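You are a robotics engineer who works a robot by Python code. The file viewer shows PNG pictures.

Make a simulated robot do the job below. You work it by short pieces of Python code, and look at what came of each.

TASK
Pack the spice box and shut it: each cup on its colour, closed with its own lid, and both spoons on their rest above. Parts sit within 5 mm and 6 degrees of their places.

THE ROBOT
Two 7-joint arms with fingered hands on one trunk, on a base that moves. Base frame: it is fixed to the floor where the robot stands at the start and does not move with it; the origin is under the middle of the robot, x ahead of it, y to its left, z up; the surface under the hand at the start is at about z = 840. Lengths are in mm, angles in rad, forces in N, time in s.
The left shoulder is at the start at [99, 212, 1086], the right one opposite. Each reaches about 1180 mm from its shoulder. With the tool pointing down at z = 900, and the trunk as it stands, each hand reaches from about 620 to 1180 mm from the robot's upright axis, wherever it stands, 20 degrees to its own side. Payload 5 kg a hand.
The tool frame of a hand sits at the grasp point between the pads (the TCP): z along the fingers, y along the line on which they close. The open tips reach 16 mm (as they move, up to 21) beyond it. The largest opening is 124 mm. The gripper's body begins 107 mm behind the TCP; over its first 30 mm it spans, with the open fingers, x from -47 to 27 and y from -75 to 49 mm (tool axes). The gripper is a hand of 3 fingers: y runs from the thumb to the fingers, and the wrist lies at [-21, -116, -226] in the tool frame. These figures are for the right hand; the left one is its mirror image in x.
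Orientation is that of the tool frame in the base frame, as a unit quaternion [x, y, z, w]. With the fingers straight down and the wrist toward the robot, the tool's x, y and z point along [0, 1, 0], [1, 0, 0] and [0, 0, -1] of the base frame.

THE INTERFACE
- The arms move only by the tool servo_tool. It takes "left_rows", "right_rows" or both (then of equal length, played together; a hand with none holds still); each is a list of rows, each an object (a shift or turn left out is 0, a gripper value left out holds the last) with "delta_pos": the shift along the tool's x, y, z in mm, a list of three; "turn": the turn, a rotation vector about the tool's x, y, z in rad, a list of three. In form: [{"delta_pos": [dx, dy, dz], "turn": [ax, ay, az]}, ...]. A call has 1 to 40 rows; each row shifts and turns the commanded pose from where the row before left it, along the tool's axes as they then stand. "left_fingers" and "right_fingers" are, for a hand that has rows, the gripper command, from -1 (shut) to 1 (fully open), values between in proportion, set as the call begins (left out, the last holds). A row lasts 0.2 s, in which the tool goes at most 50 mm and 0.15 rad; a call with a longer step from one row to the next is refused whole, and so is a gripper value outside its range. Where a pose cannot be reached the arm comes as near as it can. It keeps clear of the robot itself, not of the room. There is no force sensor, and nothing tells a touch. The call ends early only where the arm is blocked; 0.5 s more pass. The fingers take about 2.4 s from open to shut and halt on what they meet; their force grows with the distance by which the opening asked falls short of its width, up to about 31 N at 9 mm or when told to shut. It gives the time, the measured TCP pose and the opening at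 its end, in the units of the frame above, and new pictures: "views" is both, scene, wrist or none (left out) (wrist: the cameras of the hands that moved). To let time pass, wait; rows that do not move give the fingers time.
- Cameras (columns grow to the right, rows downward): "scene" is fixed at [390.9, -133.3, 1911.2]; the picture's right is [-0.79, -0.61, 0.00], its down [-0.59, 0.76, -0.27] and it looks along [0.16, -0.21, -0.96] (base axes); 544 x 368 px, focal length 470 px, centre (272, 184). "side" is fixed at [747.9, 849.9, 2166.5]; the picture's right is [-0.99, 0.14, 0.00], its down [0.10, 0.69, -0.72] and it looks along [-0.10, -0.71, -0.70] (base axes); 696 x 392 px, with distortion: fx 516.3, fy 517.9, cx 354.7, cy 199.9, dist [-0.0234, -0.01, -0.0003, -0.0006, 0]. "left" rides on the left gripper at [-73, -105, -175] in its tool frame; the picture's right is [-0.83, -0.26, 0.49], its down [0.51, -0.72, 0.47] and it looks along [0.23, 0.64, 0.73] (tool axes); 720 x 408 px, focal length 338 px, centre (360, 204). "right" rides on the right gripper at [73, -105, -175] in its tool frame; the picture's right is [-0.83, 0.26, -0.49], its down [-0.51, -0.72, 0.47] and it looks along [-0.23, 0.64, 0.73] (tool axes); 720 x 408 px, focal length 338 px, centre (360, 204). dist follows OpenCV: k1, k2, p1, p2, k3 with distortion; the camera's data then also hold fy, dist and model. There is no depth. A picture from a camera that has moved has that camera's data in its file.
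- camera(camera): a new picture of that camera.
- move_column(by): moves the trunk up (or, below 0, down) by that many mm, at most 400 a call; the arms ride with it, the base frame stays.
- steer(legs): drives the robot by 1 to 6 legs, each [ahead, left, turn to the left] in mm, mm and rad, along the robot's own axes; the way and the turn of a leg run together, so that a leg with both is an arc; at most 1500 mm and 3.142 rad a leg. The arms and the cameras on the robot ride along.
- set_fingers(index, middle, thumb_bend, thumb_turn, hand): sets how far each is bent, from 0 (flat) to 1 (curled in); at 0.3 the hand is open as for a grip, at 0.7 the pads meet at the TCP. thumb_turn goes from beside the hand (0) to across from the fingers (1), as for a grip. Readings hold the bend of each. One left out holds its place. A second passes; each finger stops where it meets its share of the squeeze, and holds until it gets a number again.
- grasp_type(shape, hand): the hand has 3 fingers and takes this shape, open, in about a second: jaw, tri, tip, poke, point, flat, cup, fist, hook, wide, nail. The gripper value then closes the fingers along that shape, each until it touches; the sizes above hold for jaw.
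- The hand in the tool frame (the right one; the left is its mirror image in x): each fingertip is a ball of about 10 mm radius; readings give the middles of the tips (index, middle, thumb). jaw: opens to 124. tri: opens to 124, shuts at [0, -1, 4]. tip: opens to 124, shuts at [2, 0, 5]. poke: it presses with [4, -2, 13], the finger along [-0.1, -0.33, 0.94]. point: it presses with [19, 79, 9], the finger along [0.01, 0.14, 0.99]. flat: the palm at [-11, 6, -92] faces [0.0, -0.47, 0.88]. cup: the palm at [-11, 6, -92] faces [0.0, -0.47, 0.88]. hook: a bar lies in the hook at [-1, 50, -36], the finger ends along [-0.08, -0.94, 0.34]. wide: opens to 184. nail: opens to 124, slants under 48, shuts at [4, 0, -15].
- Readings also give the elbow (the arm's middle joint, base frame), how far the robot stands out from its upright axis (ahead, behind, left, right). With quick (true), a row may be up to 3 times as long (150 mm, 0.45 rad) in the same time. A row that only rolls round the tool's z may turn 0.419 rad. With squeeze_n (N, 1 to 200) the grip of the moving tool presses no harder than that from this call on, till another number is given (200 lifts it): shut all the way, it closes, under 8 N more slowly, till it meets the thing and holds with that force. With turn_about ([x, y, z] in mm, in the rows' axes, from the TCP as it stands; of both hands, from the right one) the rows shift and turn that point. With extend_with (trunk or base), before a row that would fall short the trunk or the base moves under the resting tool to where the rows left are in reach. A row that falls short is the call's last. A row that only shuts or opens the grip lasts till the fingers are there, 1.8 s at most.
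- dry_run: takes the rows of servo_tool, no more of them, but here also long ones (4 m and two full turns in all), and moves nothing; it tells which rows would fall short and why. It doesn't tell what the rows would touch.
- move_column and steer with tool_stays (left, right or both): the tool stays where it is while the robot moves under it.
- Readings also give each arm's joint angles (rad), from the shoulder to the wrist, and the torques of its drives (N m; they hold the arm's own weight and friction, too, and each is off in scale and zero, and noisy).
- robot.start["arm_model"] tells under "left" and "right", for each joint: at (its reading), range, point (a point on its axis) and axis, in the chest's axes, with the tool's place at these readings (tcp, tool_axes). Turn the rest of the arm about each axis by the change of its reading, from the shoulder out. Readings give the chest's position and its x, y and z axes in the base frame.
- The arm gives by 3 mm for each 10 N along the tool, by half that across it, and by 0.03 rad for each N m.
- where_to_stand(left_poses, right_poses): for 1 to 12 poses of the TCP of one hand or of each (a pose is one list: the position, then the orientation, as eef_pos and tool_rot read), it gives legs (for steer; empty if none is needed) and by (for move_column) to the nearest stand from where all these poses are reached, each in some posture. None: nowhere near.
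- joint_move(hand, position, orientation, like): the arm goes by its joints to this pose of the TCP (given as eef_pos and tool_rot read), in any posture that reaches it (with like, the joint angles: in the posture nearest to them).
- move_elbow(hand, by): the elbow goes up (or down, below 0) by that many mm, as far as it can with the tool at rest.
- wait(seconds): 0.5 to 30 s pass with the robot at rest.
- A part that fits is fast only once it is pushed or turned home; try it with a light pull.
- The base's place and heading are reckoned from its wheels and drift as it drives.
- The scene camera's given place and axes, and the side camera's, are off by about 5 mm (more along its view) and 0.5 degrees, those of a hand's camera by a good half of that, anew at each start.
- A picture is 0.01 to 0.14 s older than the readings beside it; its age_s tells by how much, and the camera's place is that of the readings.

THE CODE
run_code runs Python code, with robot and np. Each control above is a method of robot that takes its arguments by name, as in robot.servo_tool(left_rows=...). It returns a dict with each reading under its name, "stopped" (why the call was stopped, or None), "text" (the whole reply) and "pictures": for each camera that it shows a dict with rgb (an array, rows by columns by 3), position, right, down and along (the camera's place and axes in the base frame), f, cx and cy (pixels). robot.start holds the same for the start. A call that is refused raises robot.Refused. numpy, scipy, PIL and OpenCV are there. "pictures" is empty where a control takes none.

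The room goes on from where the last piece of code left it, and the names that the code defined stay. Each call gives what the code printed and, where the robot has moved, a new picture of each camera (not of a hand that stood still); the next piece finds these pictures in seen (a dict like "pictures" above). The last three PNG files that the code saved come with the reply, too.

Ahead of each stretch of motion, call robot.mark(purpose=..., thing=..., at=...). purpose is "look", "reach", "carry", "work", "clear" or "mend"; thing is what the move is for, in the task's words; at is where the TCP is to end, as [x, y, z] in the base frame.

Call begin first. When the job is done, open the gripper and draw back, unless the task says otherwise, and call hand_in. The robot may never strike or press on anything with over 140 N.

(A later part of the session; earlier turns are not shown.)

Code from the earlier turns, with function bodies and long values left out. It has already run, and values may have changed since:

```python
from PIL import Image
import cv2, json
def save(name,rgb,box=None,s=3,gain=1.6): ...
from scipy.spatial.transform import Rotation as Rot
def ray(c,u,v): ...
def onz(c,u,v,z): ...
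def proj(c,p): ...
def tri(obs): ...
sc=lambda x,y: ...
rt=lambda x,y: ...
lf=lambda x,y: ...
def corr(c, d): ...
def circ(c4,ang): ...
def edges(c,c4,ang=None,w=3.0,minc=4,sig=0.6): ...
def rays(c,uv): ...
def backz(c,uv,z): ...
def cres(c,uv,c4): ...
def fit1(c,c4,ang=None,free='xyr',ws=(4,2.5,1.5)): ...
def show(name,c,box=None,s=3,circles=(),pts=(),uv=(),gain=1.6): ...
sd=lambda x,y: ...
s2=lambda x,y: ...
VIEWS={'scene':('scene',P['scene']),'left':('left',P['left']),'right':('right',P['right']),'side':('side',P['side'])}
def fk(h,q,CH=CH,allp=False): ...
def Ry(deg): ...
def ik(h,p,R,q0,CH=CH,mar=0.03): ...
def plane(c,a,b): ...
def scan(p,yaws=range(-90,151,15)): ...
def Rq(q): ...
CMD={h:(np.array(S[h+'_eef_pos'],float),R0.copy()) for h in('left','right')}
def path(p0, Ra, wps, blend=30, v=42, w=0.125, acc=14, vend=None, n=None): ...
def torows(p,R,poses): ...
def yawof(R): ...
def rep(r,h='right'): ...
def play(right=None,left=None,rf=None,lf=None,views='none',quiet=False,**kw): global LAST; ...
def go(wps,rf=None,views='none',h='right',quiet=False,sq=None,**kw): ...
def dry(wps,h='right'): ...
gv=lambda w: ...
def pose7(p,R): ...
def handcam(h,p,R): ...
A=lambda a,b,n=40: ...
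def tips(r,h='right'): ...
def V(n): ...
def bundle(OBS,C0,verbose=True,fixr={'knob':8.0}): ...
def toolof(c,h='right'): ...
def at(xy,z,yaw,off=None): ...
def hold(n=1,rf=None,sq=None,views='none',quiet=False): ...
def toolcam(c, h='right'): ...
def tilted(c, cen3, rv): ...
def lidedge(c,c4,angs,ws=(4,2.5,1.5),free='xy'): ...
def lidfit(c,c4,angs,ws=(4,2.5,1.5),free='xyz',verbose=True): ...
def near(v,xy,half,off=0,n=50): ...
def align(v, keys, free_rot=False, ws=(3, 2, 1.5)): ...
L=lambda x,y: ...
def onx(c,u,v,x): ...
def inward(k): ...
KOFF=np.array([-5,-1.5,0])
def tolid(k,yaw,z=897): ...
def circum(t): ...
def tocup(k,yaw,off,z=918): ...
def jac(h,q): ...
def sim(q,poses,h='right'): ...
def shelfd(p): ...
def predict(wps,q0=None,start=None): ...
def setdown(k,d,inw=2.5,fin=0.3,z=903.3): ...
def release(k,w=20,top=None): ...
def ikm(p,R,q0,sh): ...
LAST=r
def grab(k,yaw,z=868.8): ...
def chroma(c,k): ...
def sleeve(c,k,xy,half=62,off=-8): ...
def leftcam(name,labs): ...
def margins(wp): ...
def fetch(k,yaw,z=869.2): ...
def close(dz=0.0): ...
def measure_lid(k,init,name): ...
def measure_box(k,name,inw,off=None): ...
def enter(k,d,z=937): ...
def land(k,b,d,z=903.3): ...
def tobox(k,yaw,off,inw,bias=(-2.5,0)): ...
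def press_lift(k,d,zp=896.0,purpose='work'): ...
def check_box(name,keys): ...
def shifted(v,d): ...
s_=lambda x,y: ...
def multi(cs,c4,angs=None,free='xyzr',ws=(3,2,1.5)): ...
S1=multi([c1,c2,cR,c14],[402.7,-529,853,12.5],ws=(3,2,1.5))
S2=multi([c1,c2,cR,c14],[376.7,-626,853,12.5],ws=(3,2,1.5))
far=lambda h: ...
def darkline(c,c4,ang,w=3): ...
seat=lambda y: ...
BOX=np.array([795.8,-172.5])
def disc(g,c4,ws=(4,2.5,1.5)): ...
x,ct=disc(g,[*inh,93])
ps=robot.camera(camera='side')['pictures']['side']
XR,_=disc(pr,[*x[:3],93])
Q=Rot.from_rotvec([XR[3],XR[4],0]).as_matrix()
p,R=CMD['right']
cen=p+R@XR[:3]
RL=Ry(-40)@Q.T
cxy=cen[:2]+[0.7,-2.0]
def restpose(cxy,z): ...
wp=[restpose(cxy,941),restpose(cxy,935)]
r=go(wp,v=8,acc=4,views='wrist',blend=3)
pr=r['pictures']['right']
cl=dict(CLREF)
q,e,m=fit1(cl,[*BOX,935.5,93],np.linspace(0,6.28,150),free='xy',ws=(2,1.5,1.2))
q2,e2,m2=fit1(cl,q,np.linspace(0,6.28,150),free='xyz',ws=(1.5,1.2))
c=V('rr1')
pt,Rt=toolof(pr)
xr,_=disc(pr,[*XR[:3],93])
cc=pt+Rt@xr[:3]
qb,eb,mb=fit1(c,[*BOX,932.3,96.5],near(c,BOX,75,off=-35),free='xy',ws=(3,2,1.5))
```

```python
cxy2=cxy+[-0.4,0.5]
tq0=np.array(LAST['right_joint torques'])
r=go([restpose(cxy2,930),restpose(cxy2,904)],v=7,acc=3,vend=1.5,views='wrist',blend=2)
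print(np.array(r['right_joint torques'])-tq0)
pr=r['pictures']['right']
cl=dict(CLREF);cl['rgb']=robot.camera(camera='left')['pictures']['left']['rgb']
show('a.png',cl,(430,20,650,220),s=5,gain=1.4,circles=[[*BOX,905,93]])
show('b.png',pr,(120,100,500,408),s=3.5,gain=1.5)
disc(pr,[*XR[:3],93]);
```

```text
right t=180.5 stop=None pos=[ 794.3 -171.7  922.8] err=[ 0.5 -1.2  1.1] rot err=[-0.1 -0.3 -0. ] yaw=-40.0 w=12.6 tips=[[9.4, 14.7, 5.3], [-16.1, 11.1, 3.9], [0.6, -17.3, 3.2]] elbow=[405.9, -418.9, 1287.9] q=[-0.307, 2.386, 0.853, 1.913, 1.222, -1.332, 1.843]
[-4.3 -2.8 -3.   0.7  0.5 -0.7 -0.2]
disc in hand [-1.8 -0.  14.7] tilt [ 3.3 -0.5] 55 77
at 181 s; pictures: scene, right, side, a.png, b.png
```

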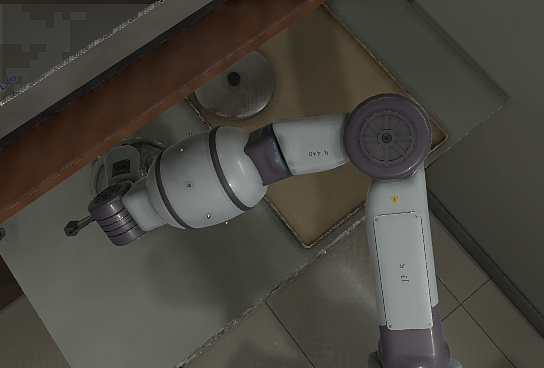

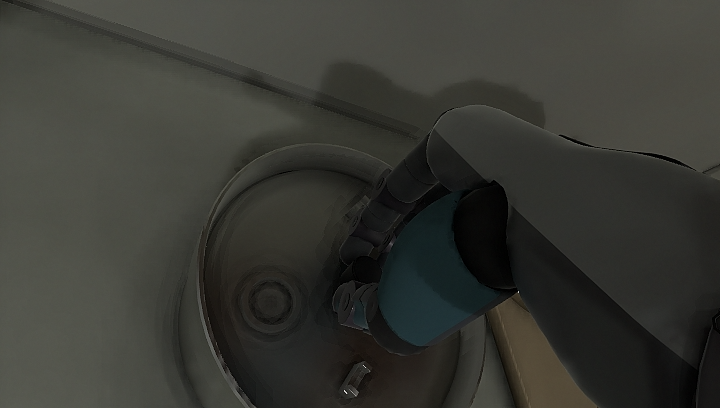

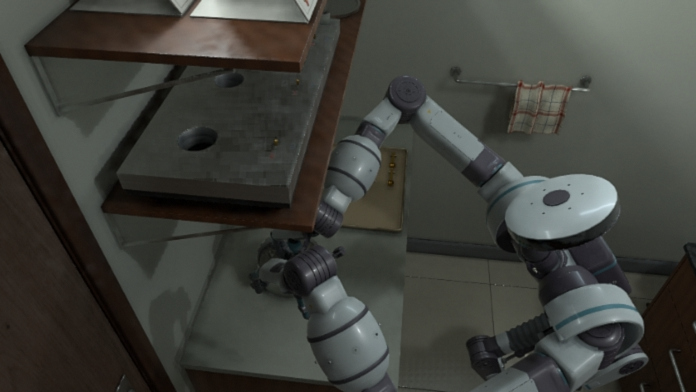

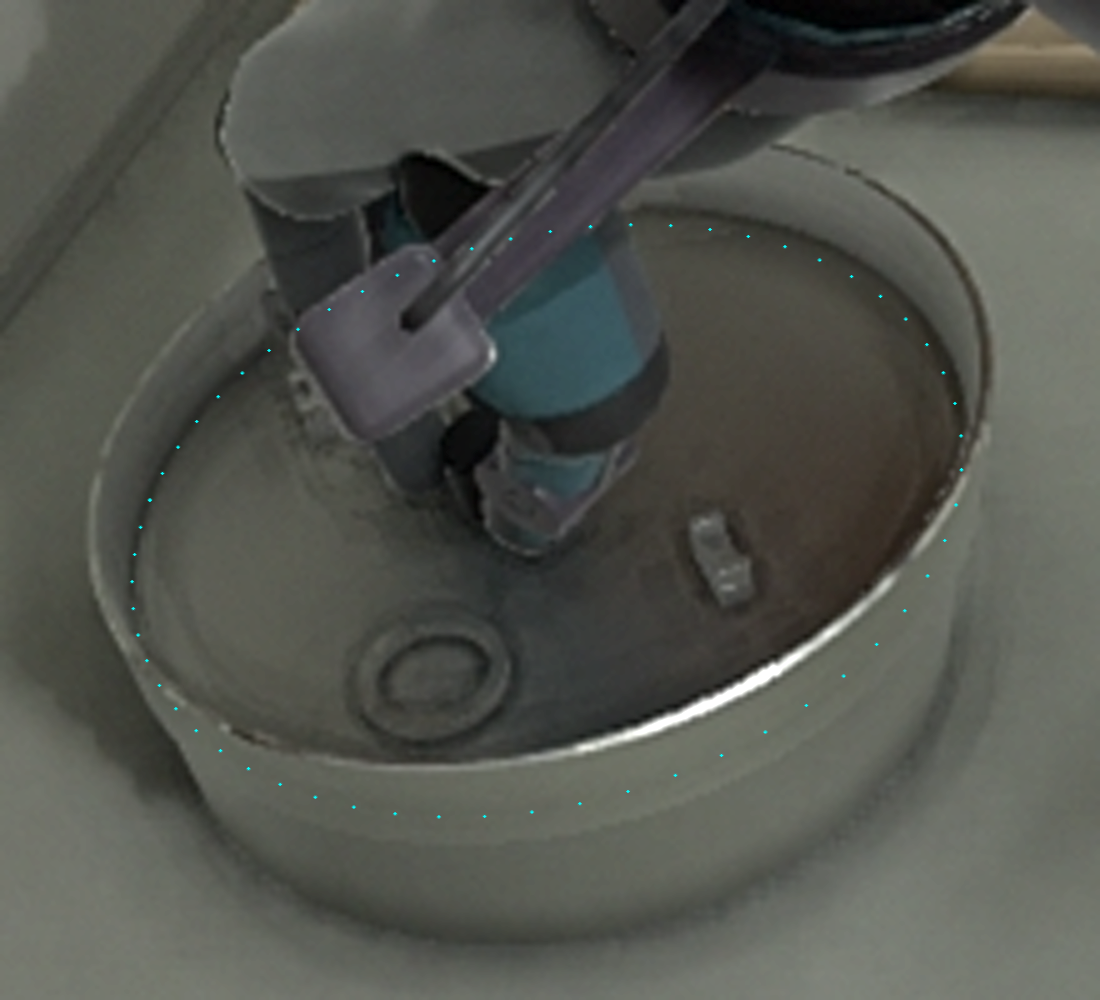

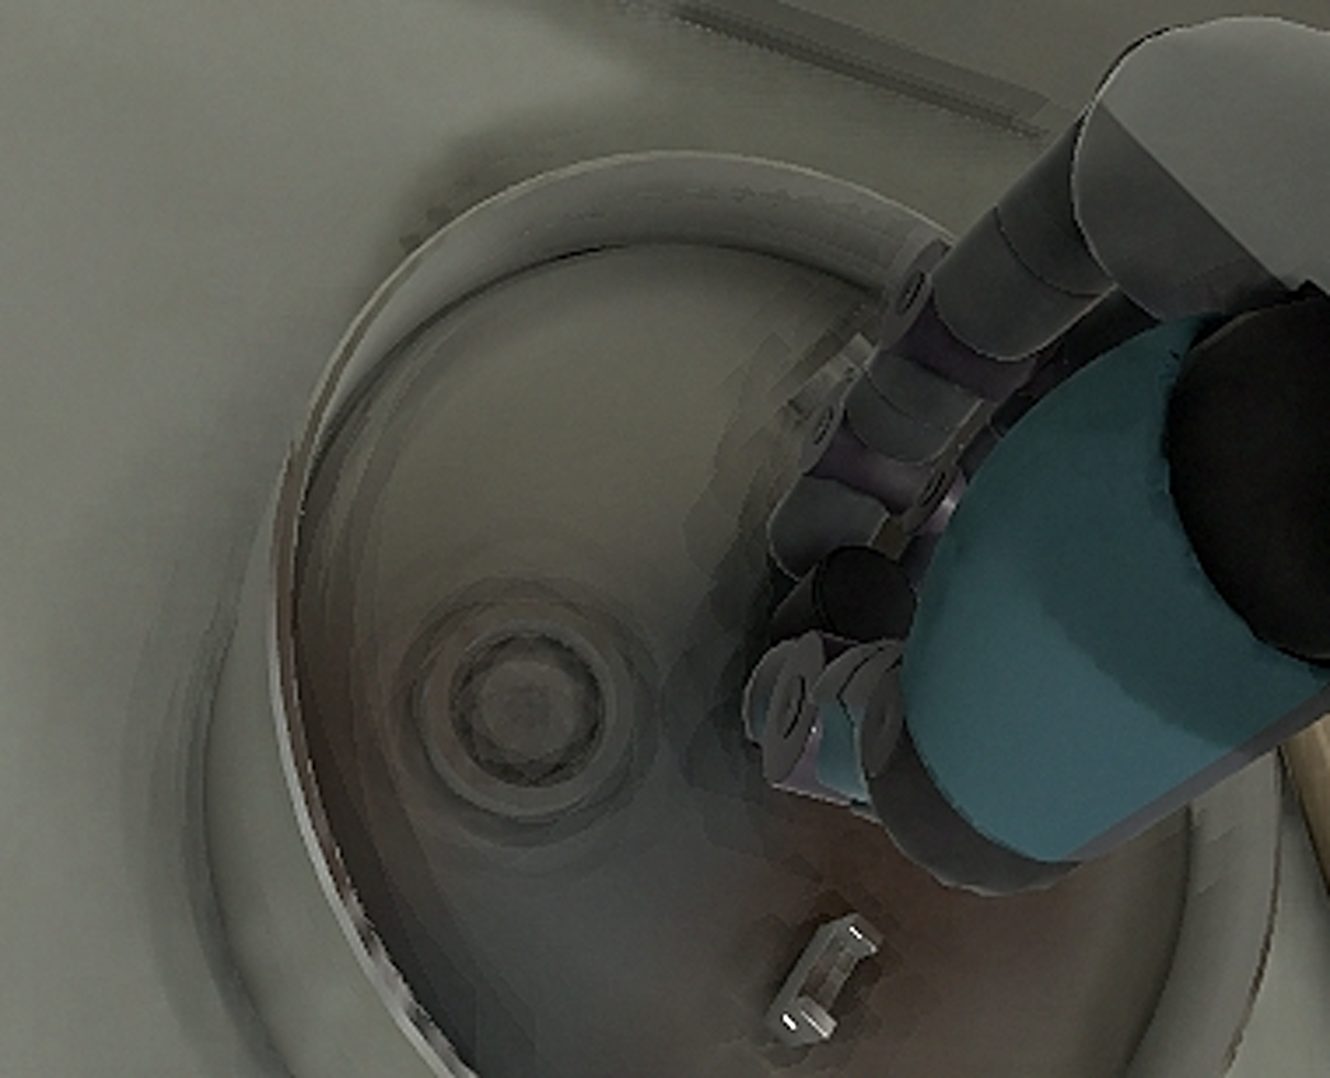

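```python
cl0=cl;pr0=pr
r=play(right=[restpose(cxy2,902.5),restpose(cxy2,901)],views='wrist')
print(np.array(r['right_joint torques'])-tq0)
pr=r['pictures']['right']
cl=dict(CLREF);cl['rgb']=robot.camera(camera='left')['pictures']['left']['rgb']
def shift_of(a,b,box,s=8):
    g=lambda c:cv2.cvtColor(np.array(c['rgb']),cv2.COLOR_RGB2GRAY).astype(np.float32)
    A_=g(a)[box[1]:box[3],box[0]:box[2]];B_=g(b)[box[1]-5:box[3]+5,box[0]-5:box[2]+5]
    up=lambda z:cv2.resize(z,None,fx=s,fy=s,interpolation=cv2.INTER_CUBIC)
    m=cv2.matchTemplate(up(B_),up(A_),cv2.TM_CCOEFF_NORMED);_,mx,_,loc=cv2.minMaxLoc(m)
    return (np.array(loc)/s-5).round(2).tolist(),round(mx,2)
print('left: fork',shift_of(cl0,cl,(563,118,585,146)),'ring',shift_of(cl0,cl,(498,140,536,170)),'thumb',shift_of(cl0,cl,(525,100,555,133)),'rim',shift_of(cl0,cl,(520,150,610,185)))
print('right: fork',shift_of(pr0,pr,(335,358,375,400)),'ring',shift_of(pr0,pr,(235,268,305,338)))
print(proj(cl,[760,-205,905])-proj(cl,[760,-205,908]))
show('a.png',cl,(430,20,650,220),s=5,gain=1.4,circles=[[*BOX,905,93]]);
```

```text
right t=181.1 stop=None pos=[ 793.6 -171.4  921.9] err=[-0.2 -0.9  3.2] rot err=[ 0.  -0.4 -0. ] yaw=-40.0 w=11.1 tips=[[9.4, 14.7, 5.3], [-15.8, 11.8, 4.8], [0.6, -17.3, 3.2]] elbow=[409.7, -422.8, 1284.1] q=[-0.321, 2.379, 0.867, 1.913, 1.213, -1.34, 1.843]
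[-7.7 -1.6 -4.1  2.7  1.3  0.2 -0.1]
left: fork ([-0.12, 1.5], 0.9) ring ([-0.25, 0.75], 0.93) thumb ([-0.25, 1.0], 0.96) rim ([-0.12, 0.25], 0.98)
right: fork ([-1.0, 0.0], 0.8) ring ([0.25, -0.38], 0.91)
[0.1 1.7]
at 181 s; pictures: scene, side, a.png
```

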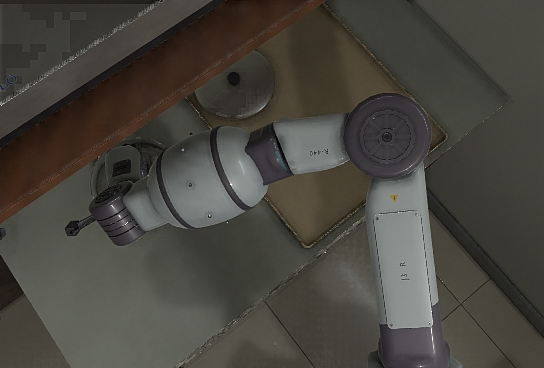

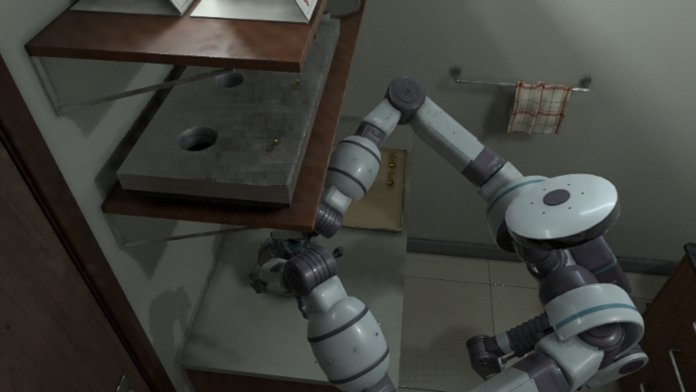

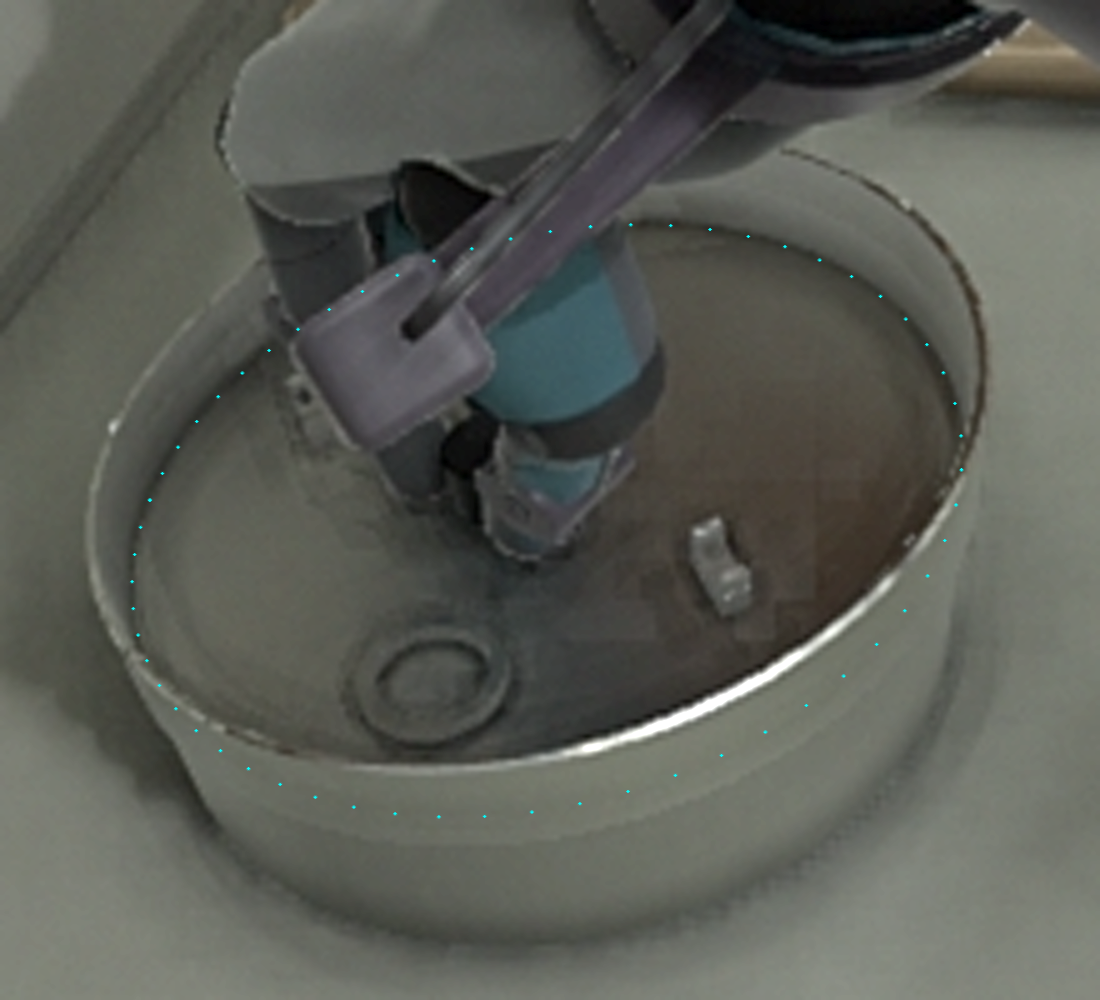

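```python
VIEWS['rr2']=('right',pr);VIEWS['rr1b']=('right',pr0)
pc,Rc=CMD['right']
robot.mark(purpose='clear',thing='spoon rest',at=[pc[0],pc[1],975])
r=play(right=[(pc+[0,0,dz],Rc) for dz in(1.5,3.5,6,10,17,28,42,54)],rf=gv(34),views='wrist')
pr=r['pictures']['right'];VIEWS['rr3']=('right',pr)
cl=dict(CLREF);cl['rgb']=robot.camera(camera='left')['pictures']['left']['rgb']
show('a.png',cl,(430,20,650,220),s=5,gain=1.4,circles=[[*BOX,905,93]]);
show('b.png',pr,(120,130,500,408),s=3.5,gain=1.5);
```

```text
right t=183.1 stop=None pos=[ 793.8 -169.8  971. ] err=[ 0.   0.7 -1.7] rot err=[-0.1 -0.1  0.1] yaw=-39.9 w=34.6 tips=[[8.5, 26.9, 4.5], [-16.0, 27.1, 5.5], [-0.6, -27.7, 3.3]] elbow=[396.6, -421.1, 1303.3] q=[-0.253, 2.381, 0.887, 1.897, 1.285, -1.375, 1.78]
at 183 s; pictures: scene, right, side, a.png, b.png
```

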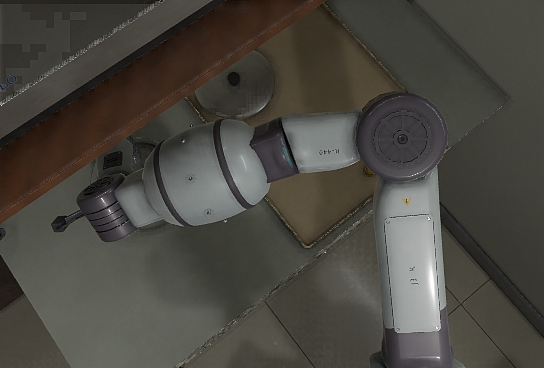

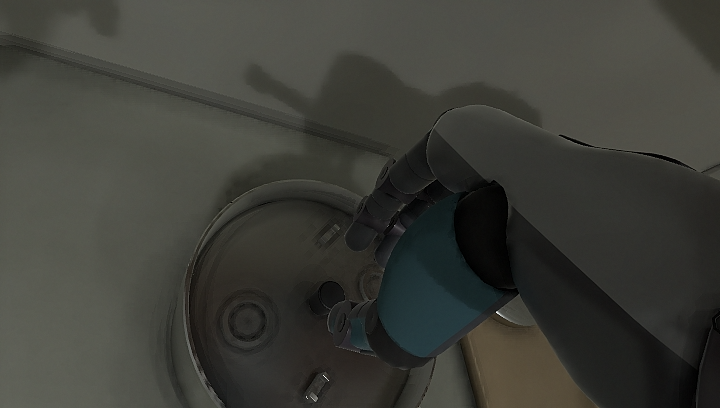

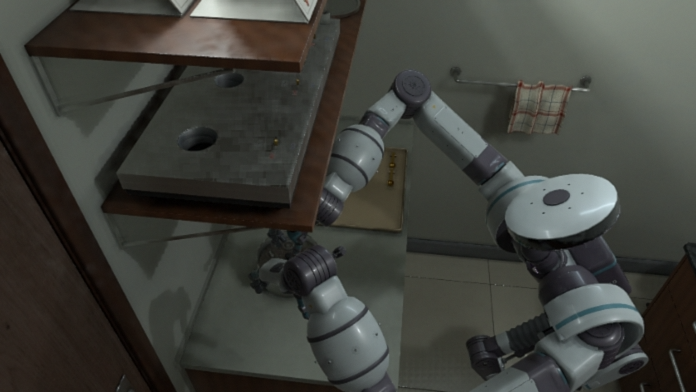

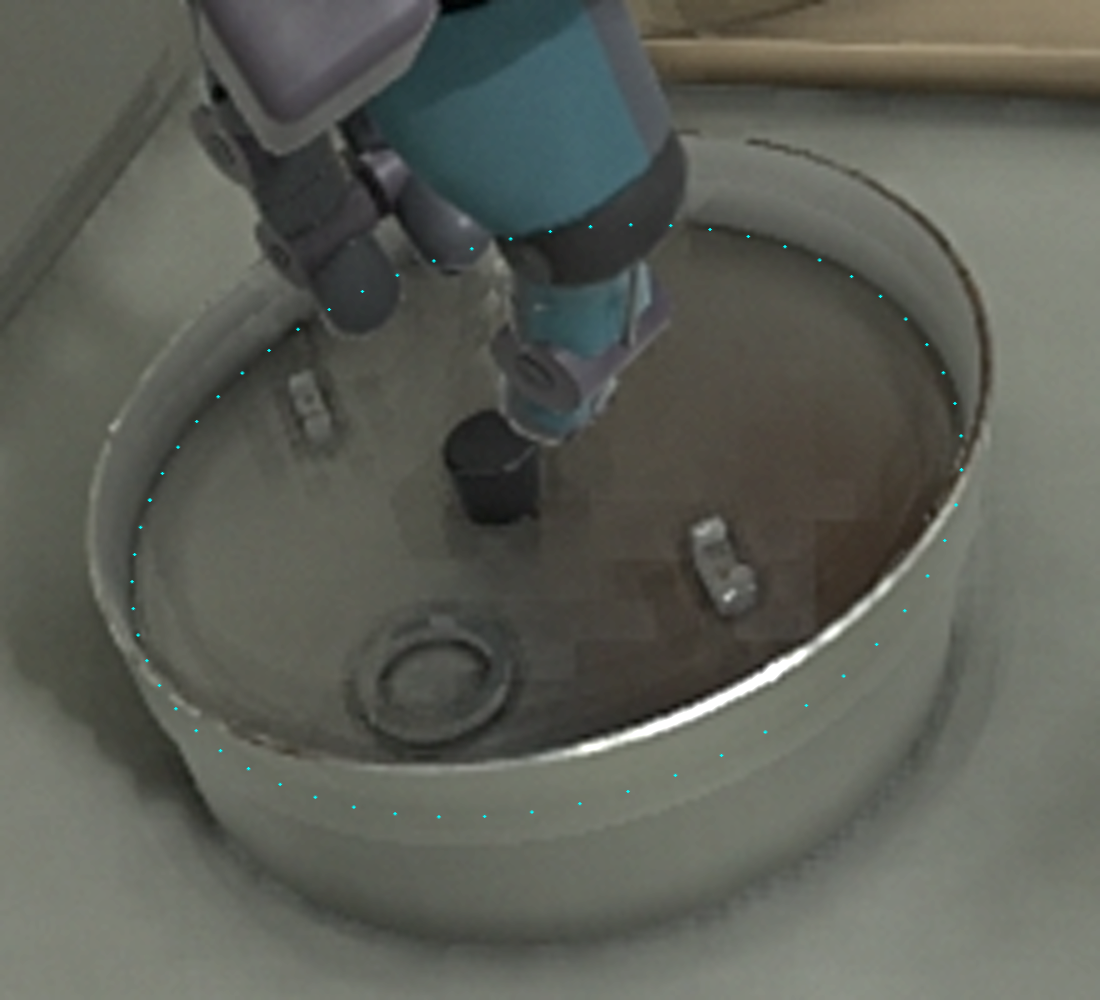

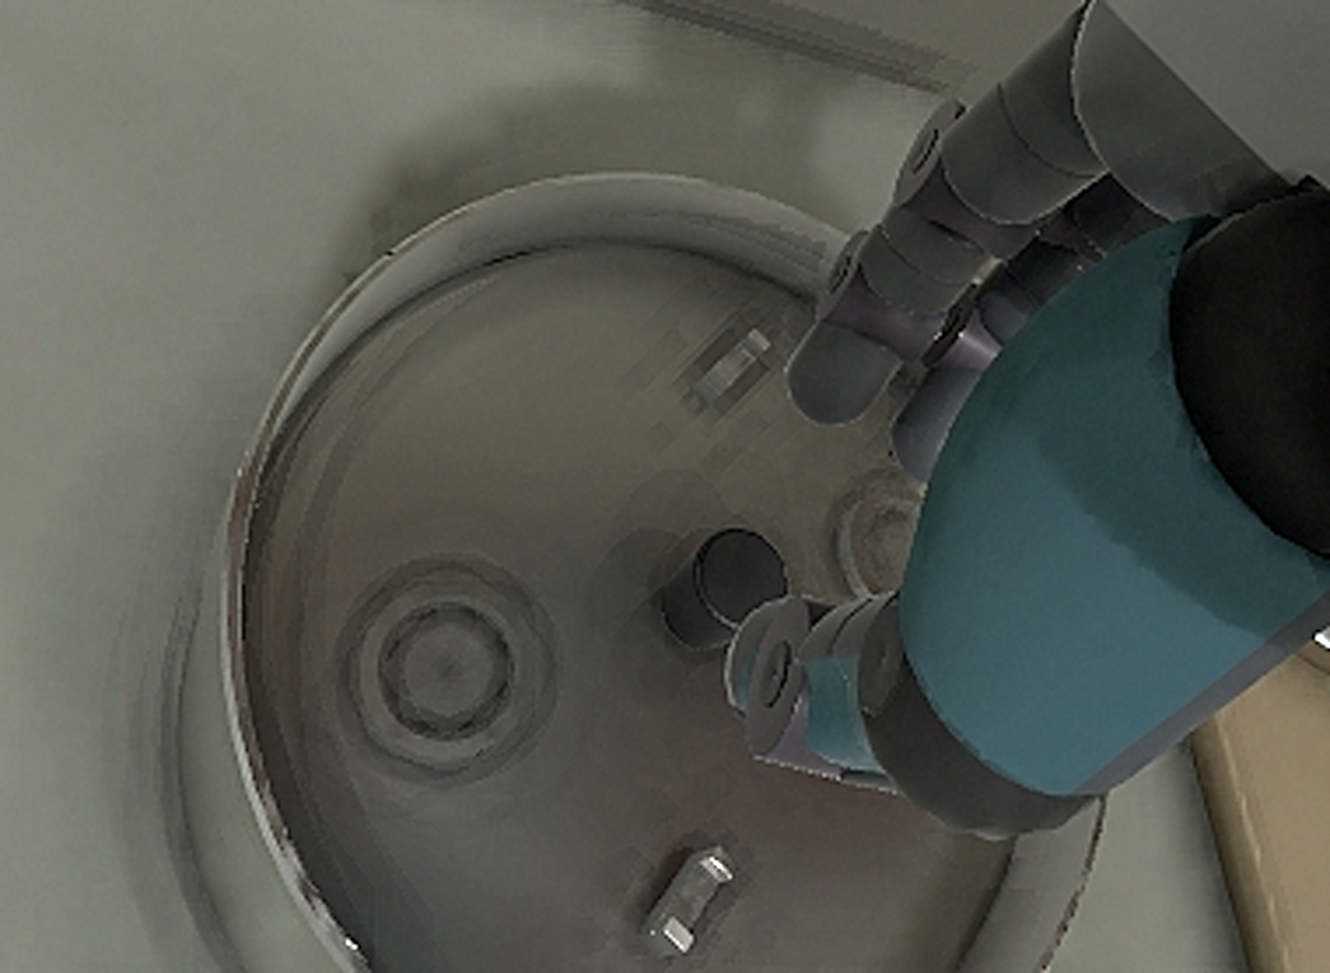

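```python
c2_=V('rr2');c3_=V('rr3')
ims=[show(None,c2_,(325,350,385,408),10,gain=2.0)[:580,:600],show(None,c3_,(288,350,348,408),10,gain=2.0)[:580,:600],show(None,c3_,(300,205,360,263),10,gain=2.0)[:580,:600]]
Image.fromarray(np.hstack(ims)).save('a.png')
print(list(VIEWS.keys()))
for n in VIEWS:
    if VIEWS[n][0]=='right':
        c=V(n)
        for s,nm in((S1,'S1'),(S2,'S2')):
            P=np.array([s[0]-9,s[1]-35,856.]);d=P-c['position']
            if d@c['along']>0:
                q=proj(c,P)
                if 10<q[0]<710 and 10<q[1]<400: print(n,nm,q.round(),round(np.linalg.norm(d)))
```

```text
['scene', 'left', 'right', 'side', 'r1', 'l1', 'r2', 's1', 'r3', 'r4', 'r5', 'r6', 'l6', 'r7', 'l7', 'l8', 'r8', 'l9', 's2', 'r9', 'r10', 'l10', 'l11', 's11', 'r11', 'l12', 'r12', 'l13', 's13', 'rb', 'ra', 'lb', 'la', 'r14', 'r15', 'l15', 'l16', 'l17', 'l18', 's18', 'r19', 'r20', 'l21', 's21', 'r22', 'r23', 'l24', 's24', 'r24', 'r25', 'r26', 'r27', 's28', 'r28', 'r29', 'r30', 's31', 'r31', 'r32', 'r33', 'r34', 'rr1', 'rr2', 'rr1b', 'rr3']
right S1 [245. 358.] 475
r1 S1 [216. 281.] 264
r2 S1 [246. 253.] 207
r8 S1 [275. 155.] 285
r8 S2 [234. 268.] 233
r14 S1 [ 24. 278.] 259
r15 S1 [640. 368.] 794
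r15 S2 [652. 340.] 878
at 183 s; pictures: a.png
```

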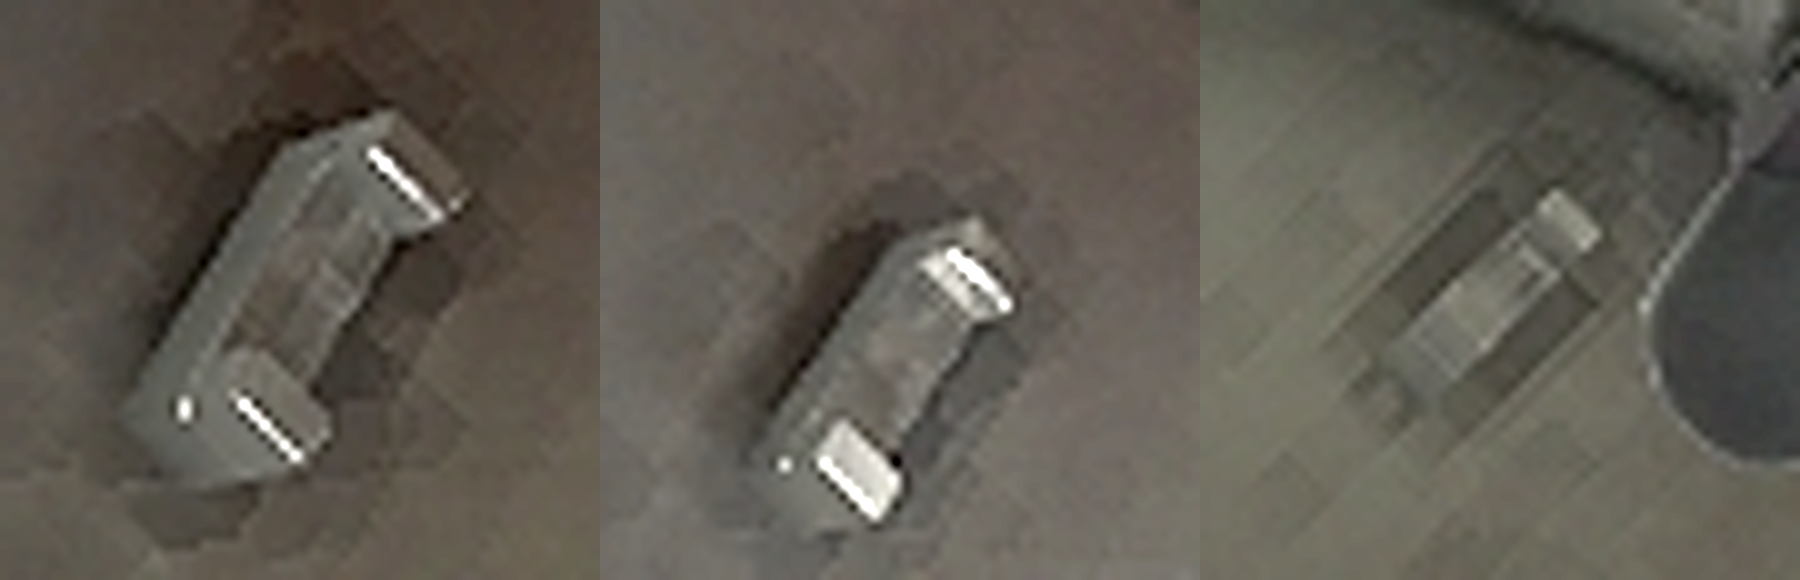

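```python
def P2(u,v): return (325+u/10,350+v/10)
def P3(u,v): return (288+(u-600)/10,350+v/10)
def P4(u,v): return (300+(u-1200)/10,205+v/10)
zp=904.5
base=onz(c2_,*P2(178,492),zp);print('base',base,onz(c2_,*P2(118,418),zp),onz(c2_,*P2(280,152),zp))
for z in (912,914,916,918):
    print(z,[np.round(onz(c2_,*P2(*q),z)[:2],1).tolist() for q in [(302,465),(332,432),(243,345),(218,378),(443,222),(468,197),(385,108),(365,143)]])
a=show(None,V('r2'),(205,195,295,310),8,gain=2.0);b=show(None,V('r8'),(195,215,285,330),8,gain=2.0)
Image.fromarray(np.hstack([a,b])).save('a.png')
show('b.png',V('r8'),None,2,gain=1.5);
```

```text
base [ 732.7 -142.2  904.5] [ 737.3 -140.   904.5] [ 746.3 -154.9  904.5]
912 [[732.1, -145.7], [732.8, -148.1], [738.6, -144.5], [737.7, -142.5], [739.8, -159.1], [740.4, -161.2], [746.5, -157.9], [745.2, -155.9]]
914 [[732.3, -144.6], [733.1, -146.9], [738.8, -143.4], [737.9, -141.4], [740.0, -157.8], [740.6, -159.9], [746.6, -156.6], [745.4, -154.6]]
916 [[732.6, -143.5], [733.3, -145.8], [738.9, -142.3], [738.1, -140.3], [740.2, -156.5], [740.8, -158.6], [746.7, -155.3], [745.5, -153.4]]
918 [[732.8, -142.3], [733.6, -144.6], [739.1, -141.2], [738.2, -139.2], [740.3, -155.2], [740.9, -157.3], [746.8, -154.1], [745.6, -152.1]]
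at 183 s; pictures: a.png, b.png
```

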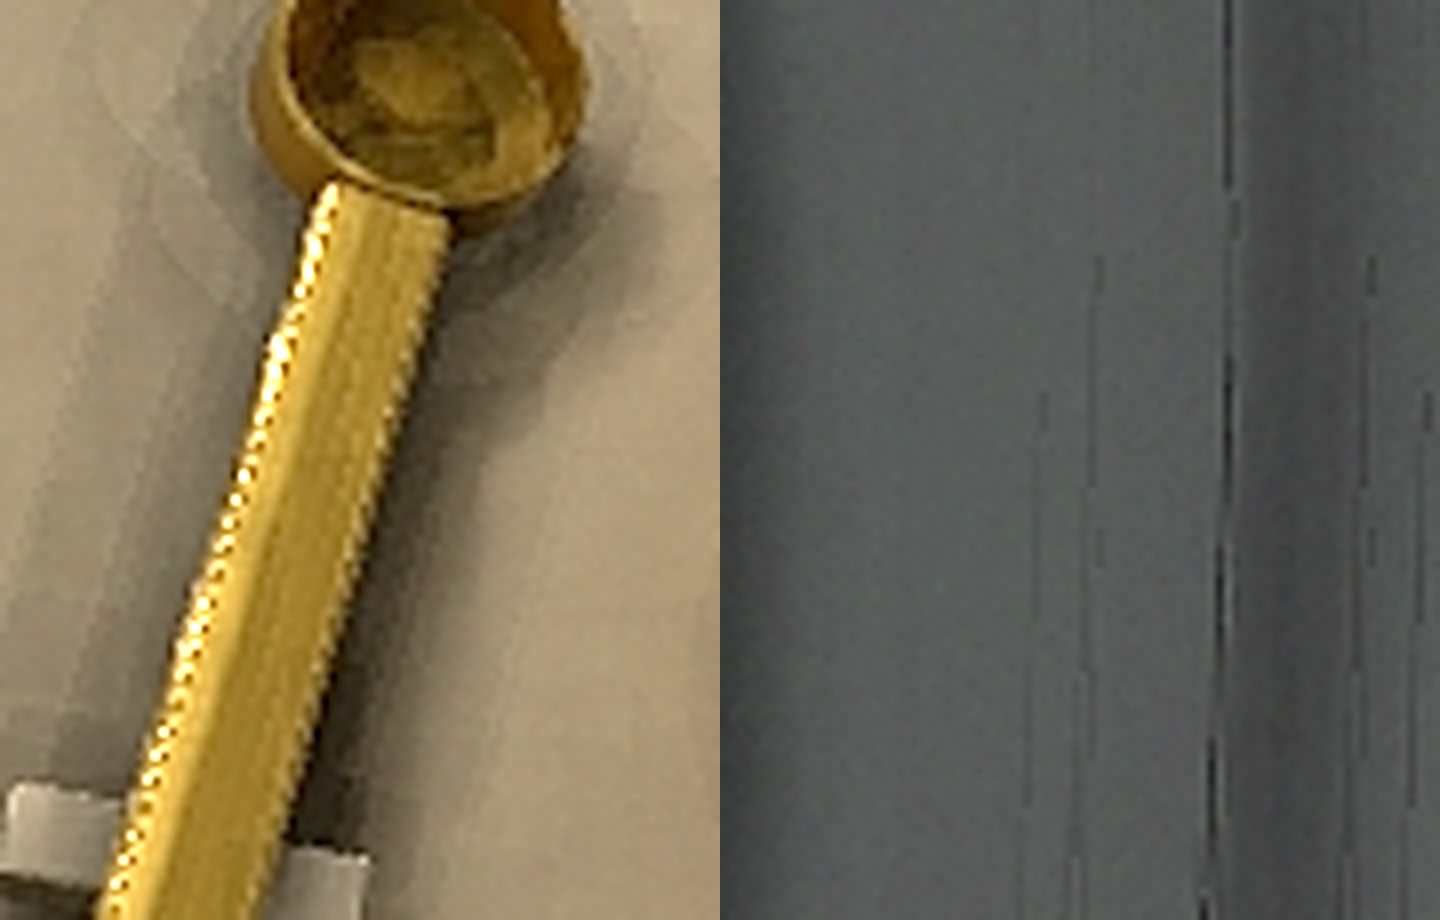

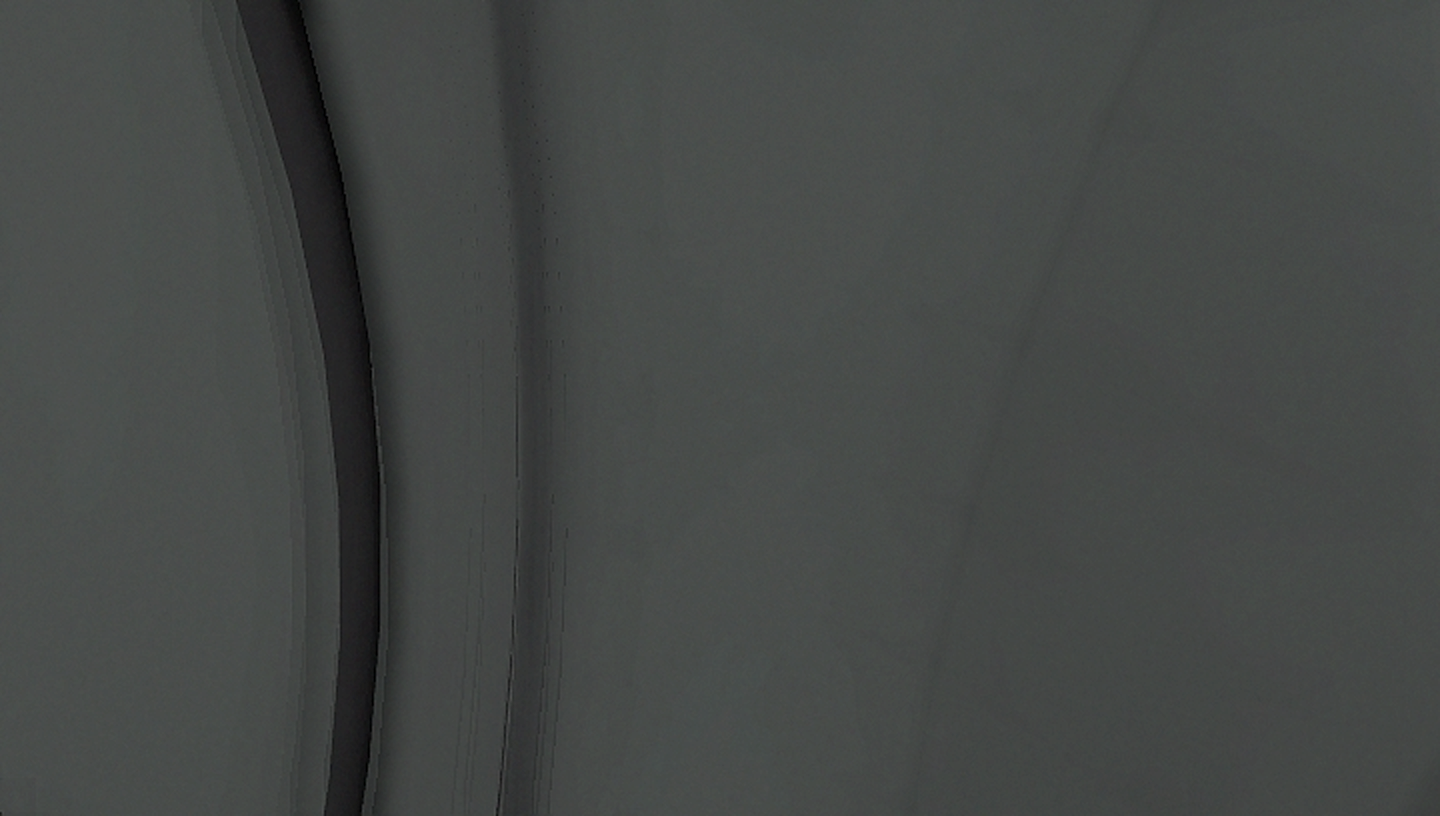

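```python
a=show(None,V('r2'),(190,165,300,345),6,gain=1.8);b=show(None,V('r1'),(160,200,270,380),6,gain=1.8)
Image.fromarray(np.hstack([a,b])).save('a.png')
for n in('r1','r2','r8','r14'):
    p_,R_=toolof(VIEWS[n][1]);print(n,p_,np.degrees(np.arctan2(R_[1,1],R_[0,1])))
print(S1,S2)
u=np.array([np.cos(np.radians(-105)),np.sin(np.radians(-105))])
for s in(S1,S2):
    g=np.array(s[:2])+34*u
    wp=[(np.array([740,-230,1000.]),Ry(-35)),(np.array([*g,950.]),Ry(-15)),(np.array([*g,862.]),Ry(-15))]
    margins(wp)
```

```text
r1 [ 466.1 -580.2  930.7] 62.34462143685849
r2 [ 460.5 -578.6  868.2] 62.007762367460415
r8 [ 435.8 -672.8  896.5] 64.8137971616883
r14 [ 507.8 -691.6  919.8] 19.912220324093365
[ 401.2 -528.2  855.5   11.8] [ 375.  -624.9  856.5   11.7]
margin [0.91, 0.2, 1.29, 0.22, 1.56, 0.24, 1.25] shelf 156 end [0.09, 0.77, 1.19, 2.22, 1.13, -1.65, 0.09]
margin [0.91, 0.2, 1.21, 0.28, 1.56, 0.24, 1.25] shelf 156 end [0.1, 0.78, 1.28, 2.01, 1.16, -1.65, -0.13]
at 183 s; pictures: a.png
```

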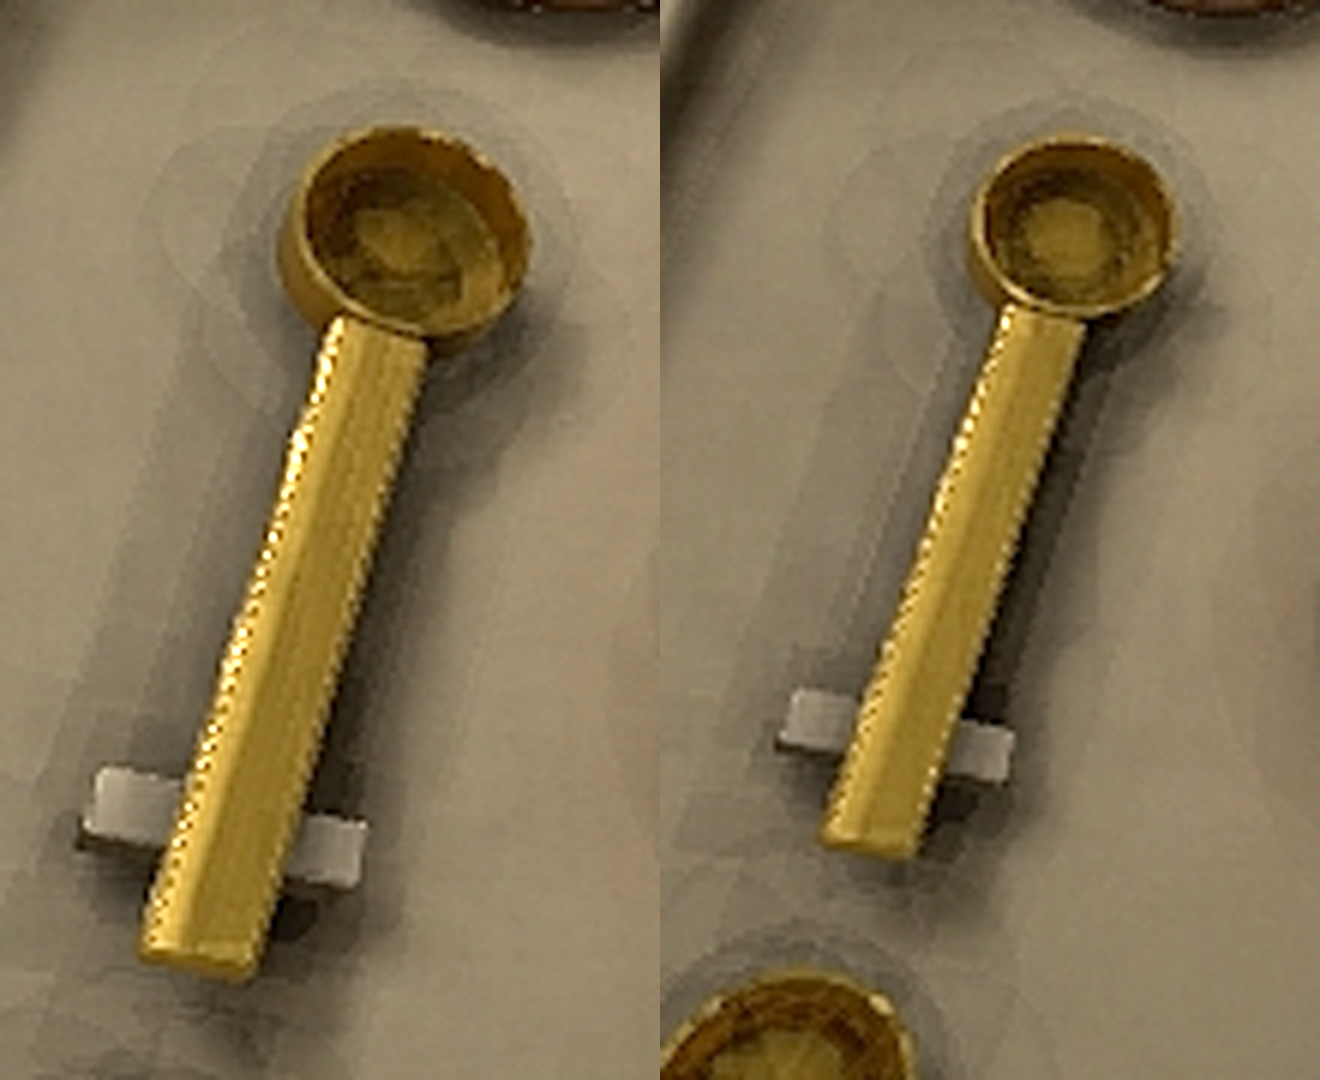

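```python
DG=33
g=np.array(S1[:2])+DG*u
wp=[(np.array([735,-225,985.]),Ry(-36)),(np.array([*g,945.]),Ry(-15)),(np.array([*g,890.]),Ry(-15))]
margins(wp);dry(wp)
robot.mark(purpose='reach',thing='first spoon',at=[g[0],g[1],862])
r=go(wp,rf=gv(26),blend=40,views='wrist',vend=8)
pr=r['pictures']['right'];VIEWS['sp1']=('right',pr)
show('a.png',V('sp1'),(200,150,480,408),4,gain=1.6,circles=[[*S1[:2],856,12.5]],pts=[[*(S1[:2]+76*u),856]]);
```

```text
margin [0.91, 0.2, 1.3, 0.2, 1.57, 0.25, 1.24] shelf 156 end [0.09, 0.81, 1.23, 2.22, 1.17, -1.69, 0.12]
every row is in reach
right fingertips at the last pose, as now bent (base frame): [[421.0, -559.0, 884.0], [415.0, -583.0, 884.0], [366.0, -553.0, 886.0]]
right t=187.3 stop=None pos=[ 395.1 -560.2  890.8] err=[ 2.4 -0.2  0.8] rot err=[ 0.   0.2 -0.1] yaw=-15.1 w=25.7 tips=[[7.5, 23.2, 5.4], [-16.1, 22.8, 4.5], [-0.2, -23.8, 3.7]] elbow=[-52.3, -482.4, 825.4] q=[0.073, 0.819, 1.23, 2.218, 1.175, -1.677, 0.122]
at 187 s; pictures: scene, right, side, a.png
```

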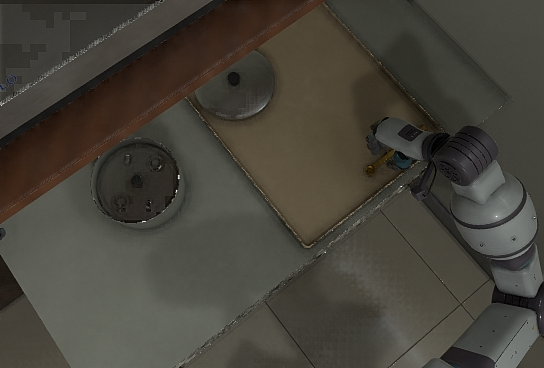

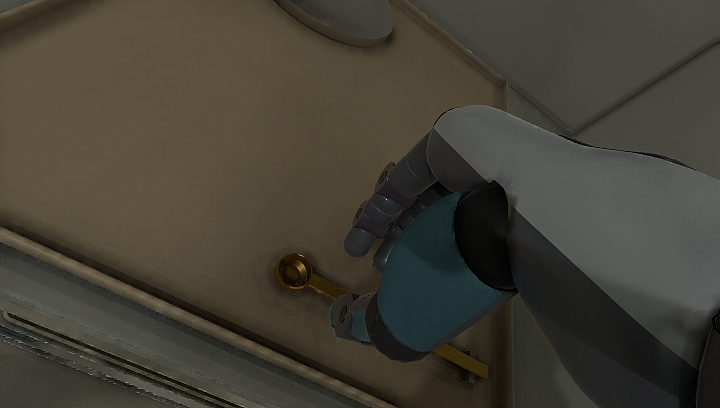

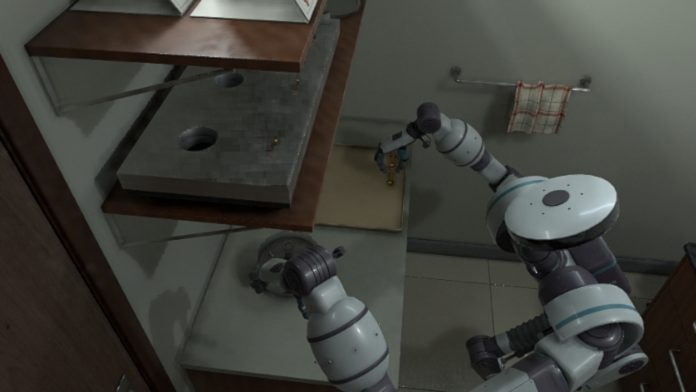

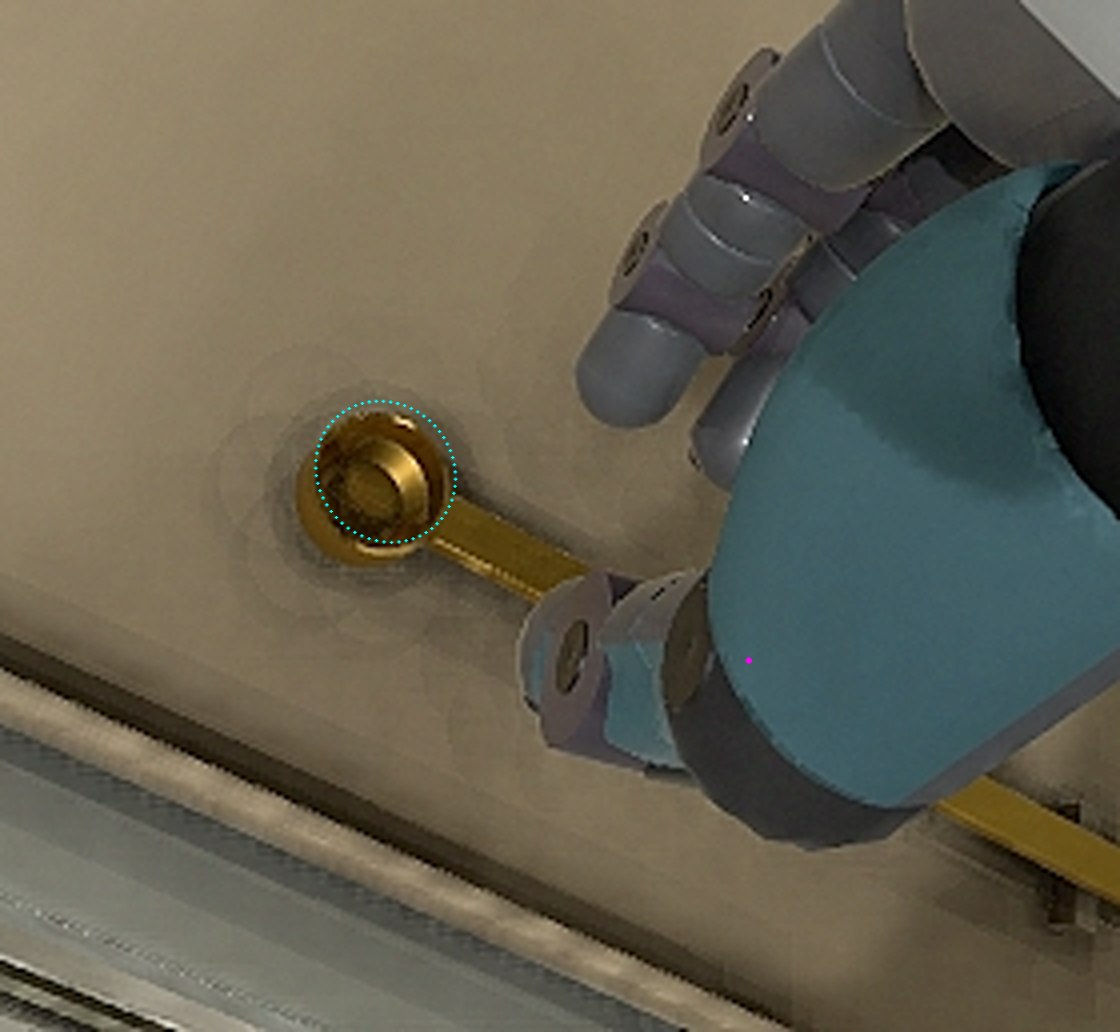

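```python
c=V('sp1')
def Pa(u_,v_): return (200+u_/4,150+v_/4)
print('rim',[onz(c,*Pa(*q),858) for q in[(0,700),(400,885),(700,1020)]])
print('handle far edge',[onz(c,*Pa(*q),856) for q in[(460,497),(588,570)]],'near',[onz(c,*Pa(*q),856) for q in[(436,534),(545,592)]])
print('S2 handle',[onz(c,*Pa(*q),856) for q in[(988,778),(1118,852),(945,800),(1118,898)]])
q,e,m=fit1(c,[S1[0]-1.5,S1[1]+.5,856,12.3],np.linspace(0,6.28,60),free='xy',ws=(1.5,1.2));print(q,len(e),m)
a=show(None,c,(265,240,355,310),10,gain=1.8,circles=[q,[q[0],q[1],845.5,q[3]]])
cl=dict(CLREF);cl['rgb']=robot.camera(camera='left')['pictures']['left']['rgb'];CLS=cl
Image.fromarray(a).save('a.png')
show('b.png',cl,(450,50,630,185),8,gain=1.5,circles=[[*BOX,905,93]]);
VIEWS['sS']=('scene',robot.camera(camera='scene')['pictures']['scene'])
show('c.png',V('sS'),(85,130,195,235),9,gain=1.7);
```

```text
rim [array([ 355. , -478.4,  858. ]), array([ 338., -539.,  858.]), array([ 324., -591.,  858.])]
handle far edge [array([ 399.5, -541.8,  856. ]), array([ 391.7, -567.5,  856. ])] near [array([ 392.1, -538.3,  856. ]), array([ 386.2, -559.4,  856. ])]
S2 handle [array([ 368.4, -656.8,  856. ]), array([ 358.7, -689.2,  856. ]), array([ 363. , -645.6,  856. ]), array([ 350.2, -687.5,  856. ])]
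[ 399.5 -527.8  856.    12.3] 41 0.4919401335405586
at 187 s; pictures: a.png, b.png, c.png
```

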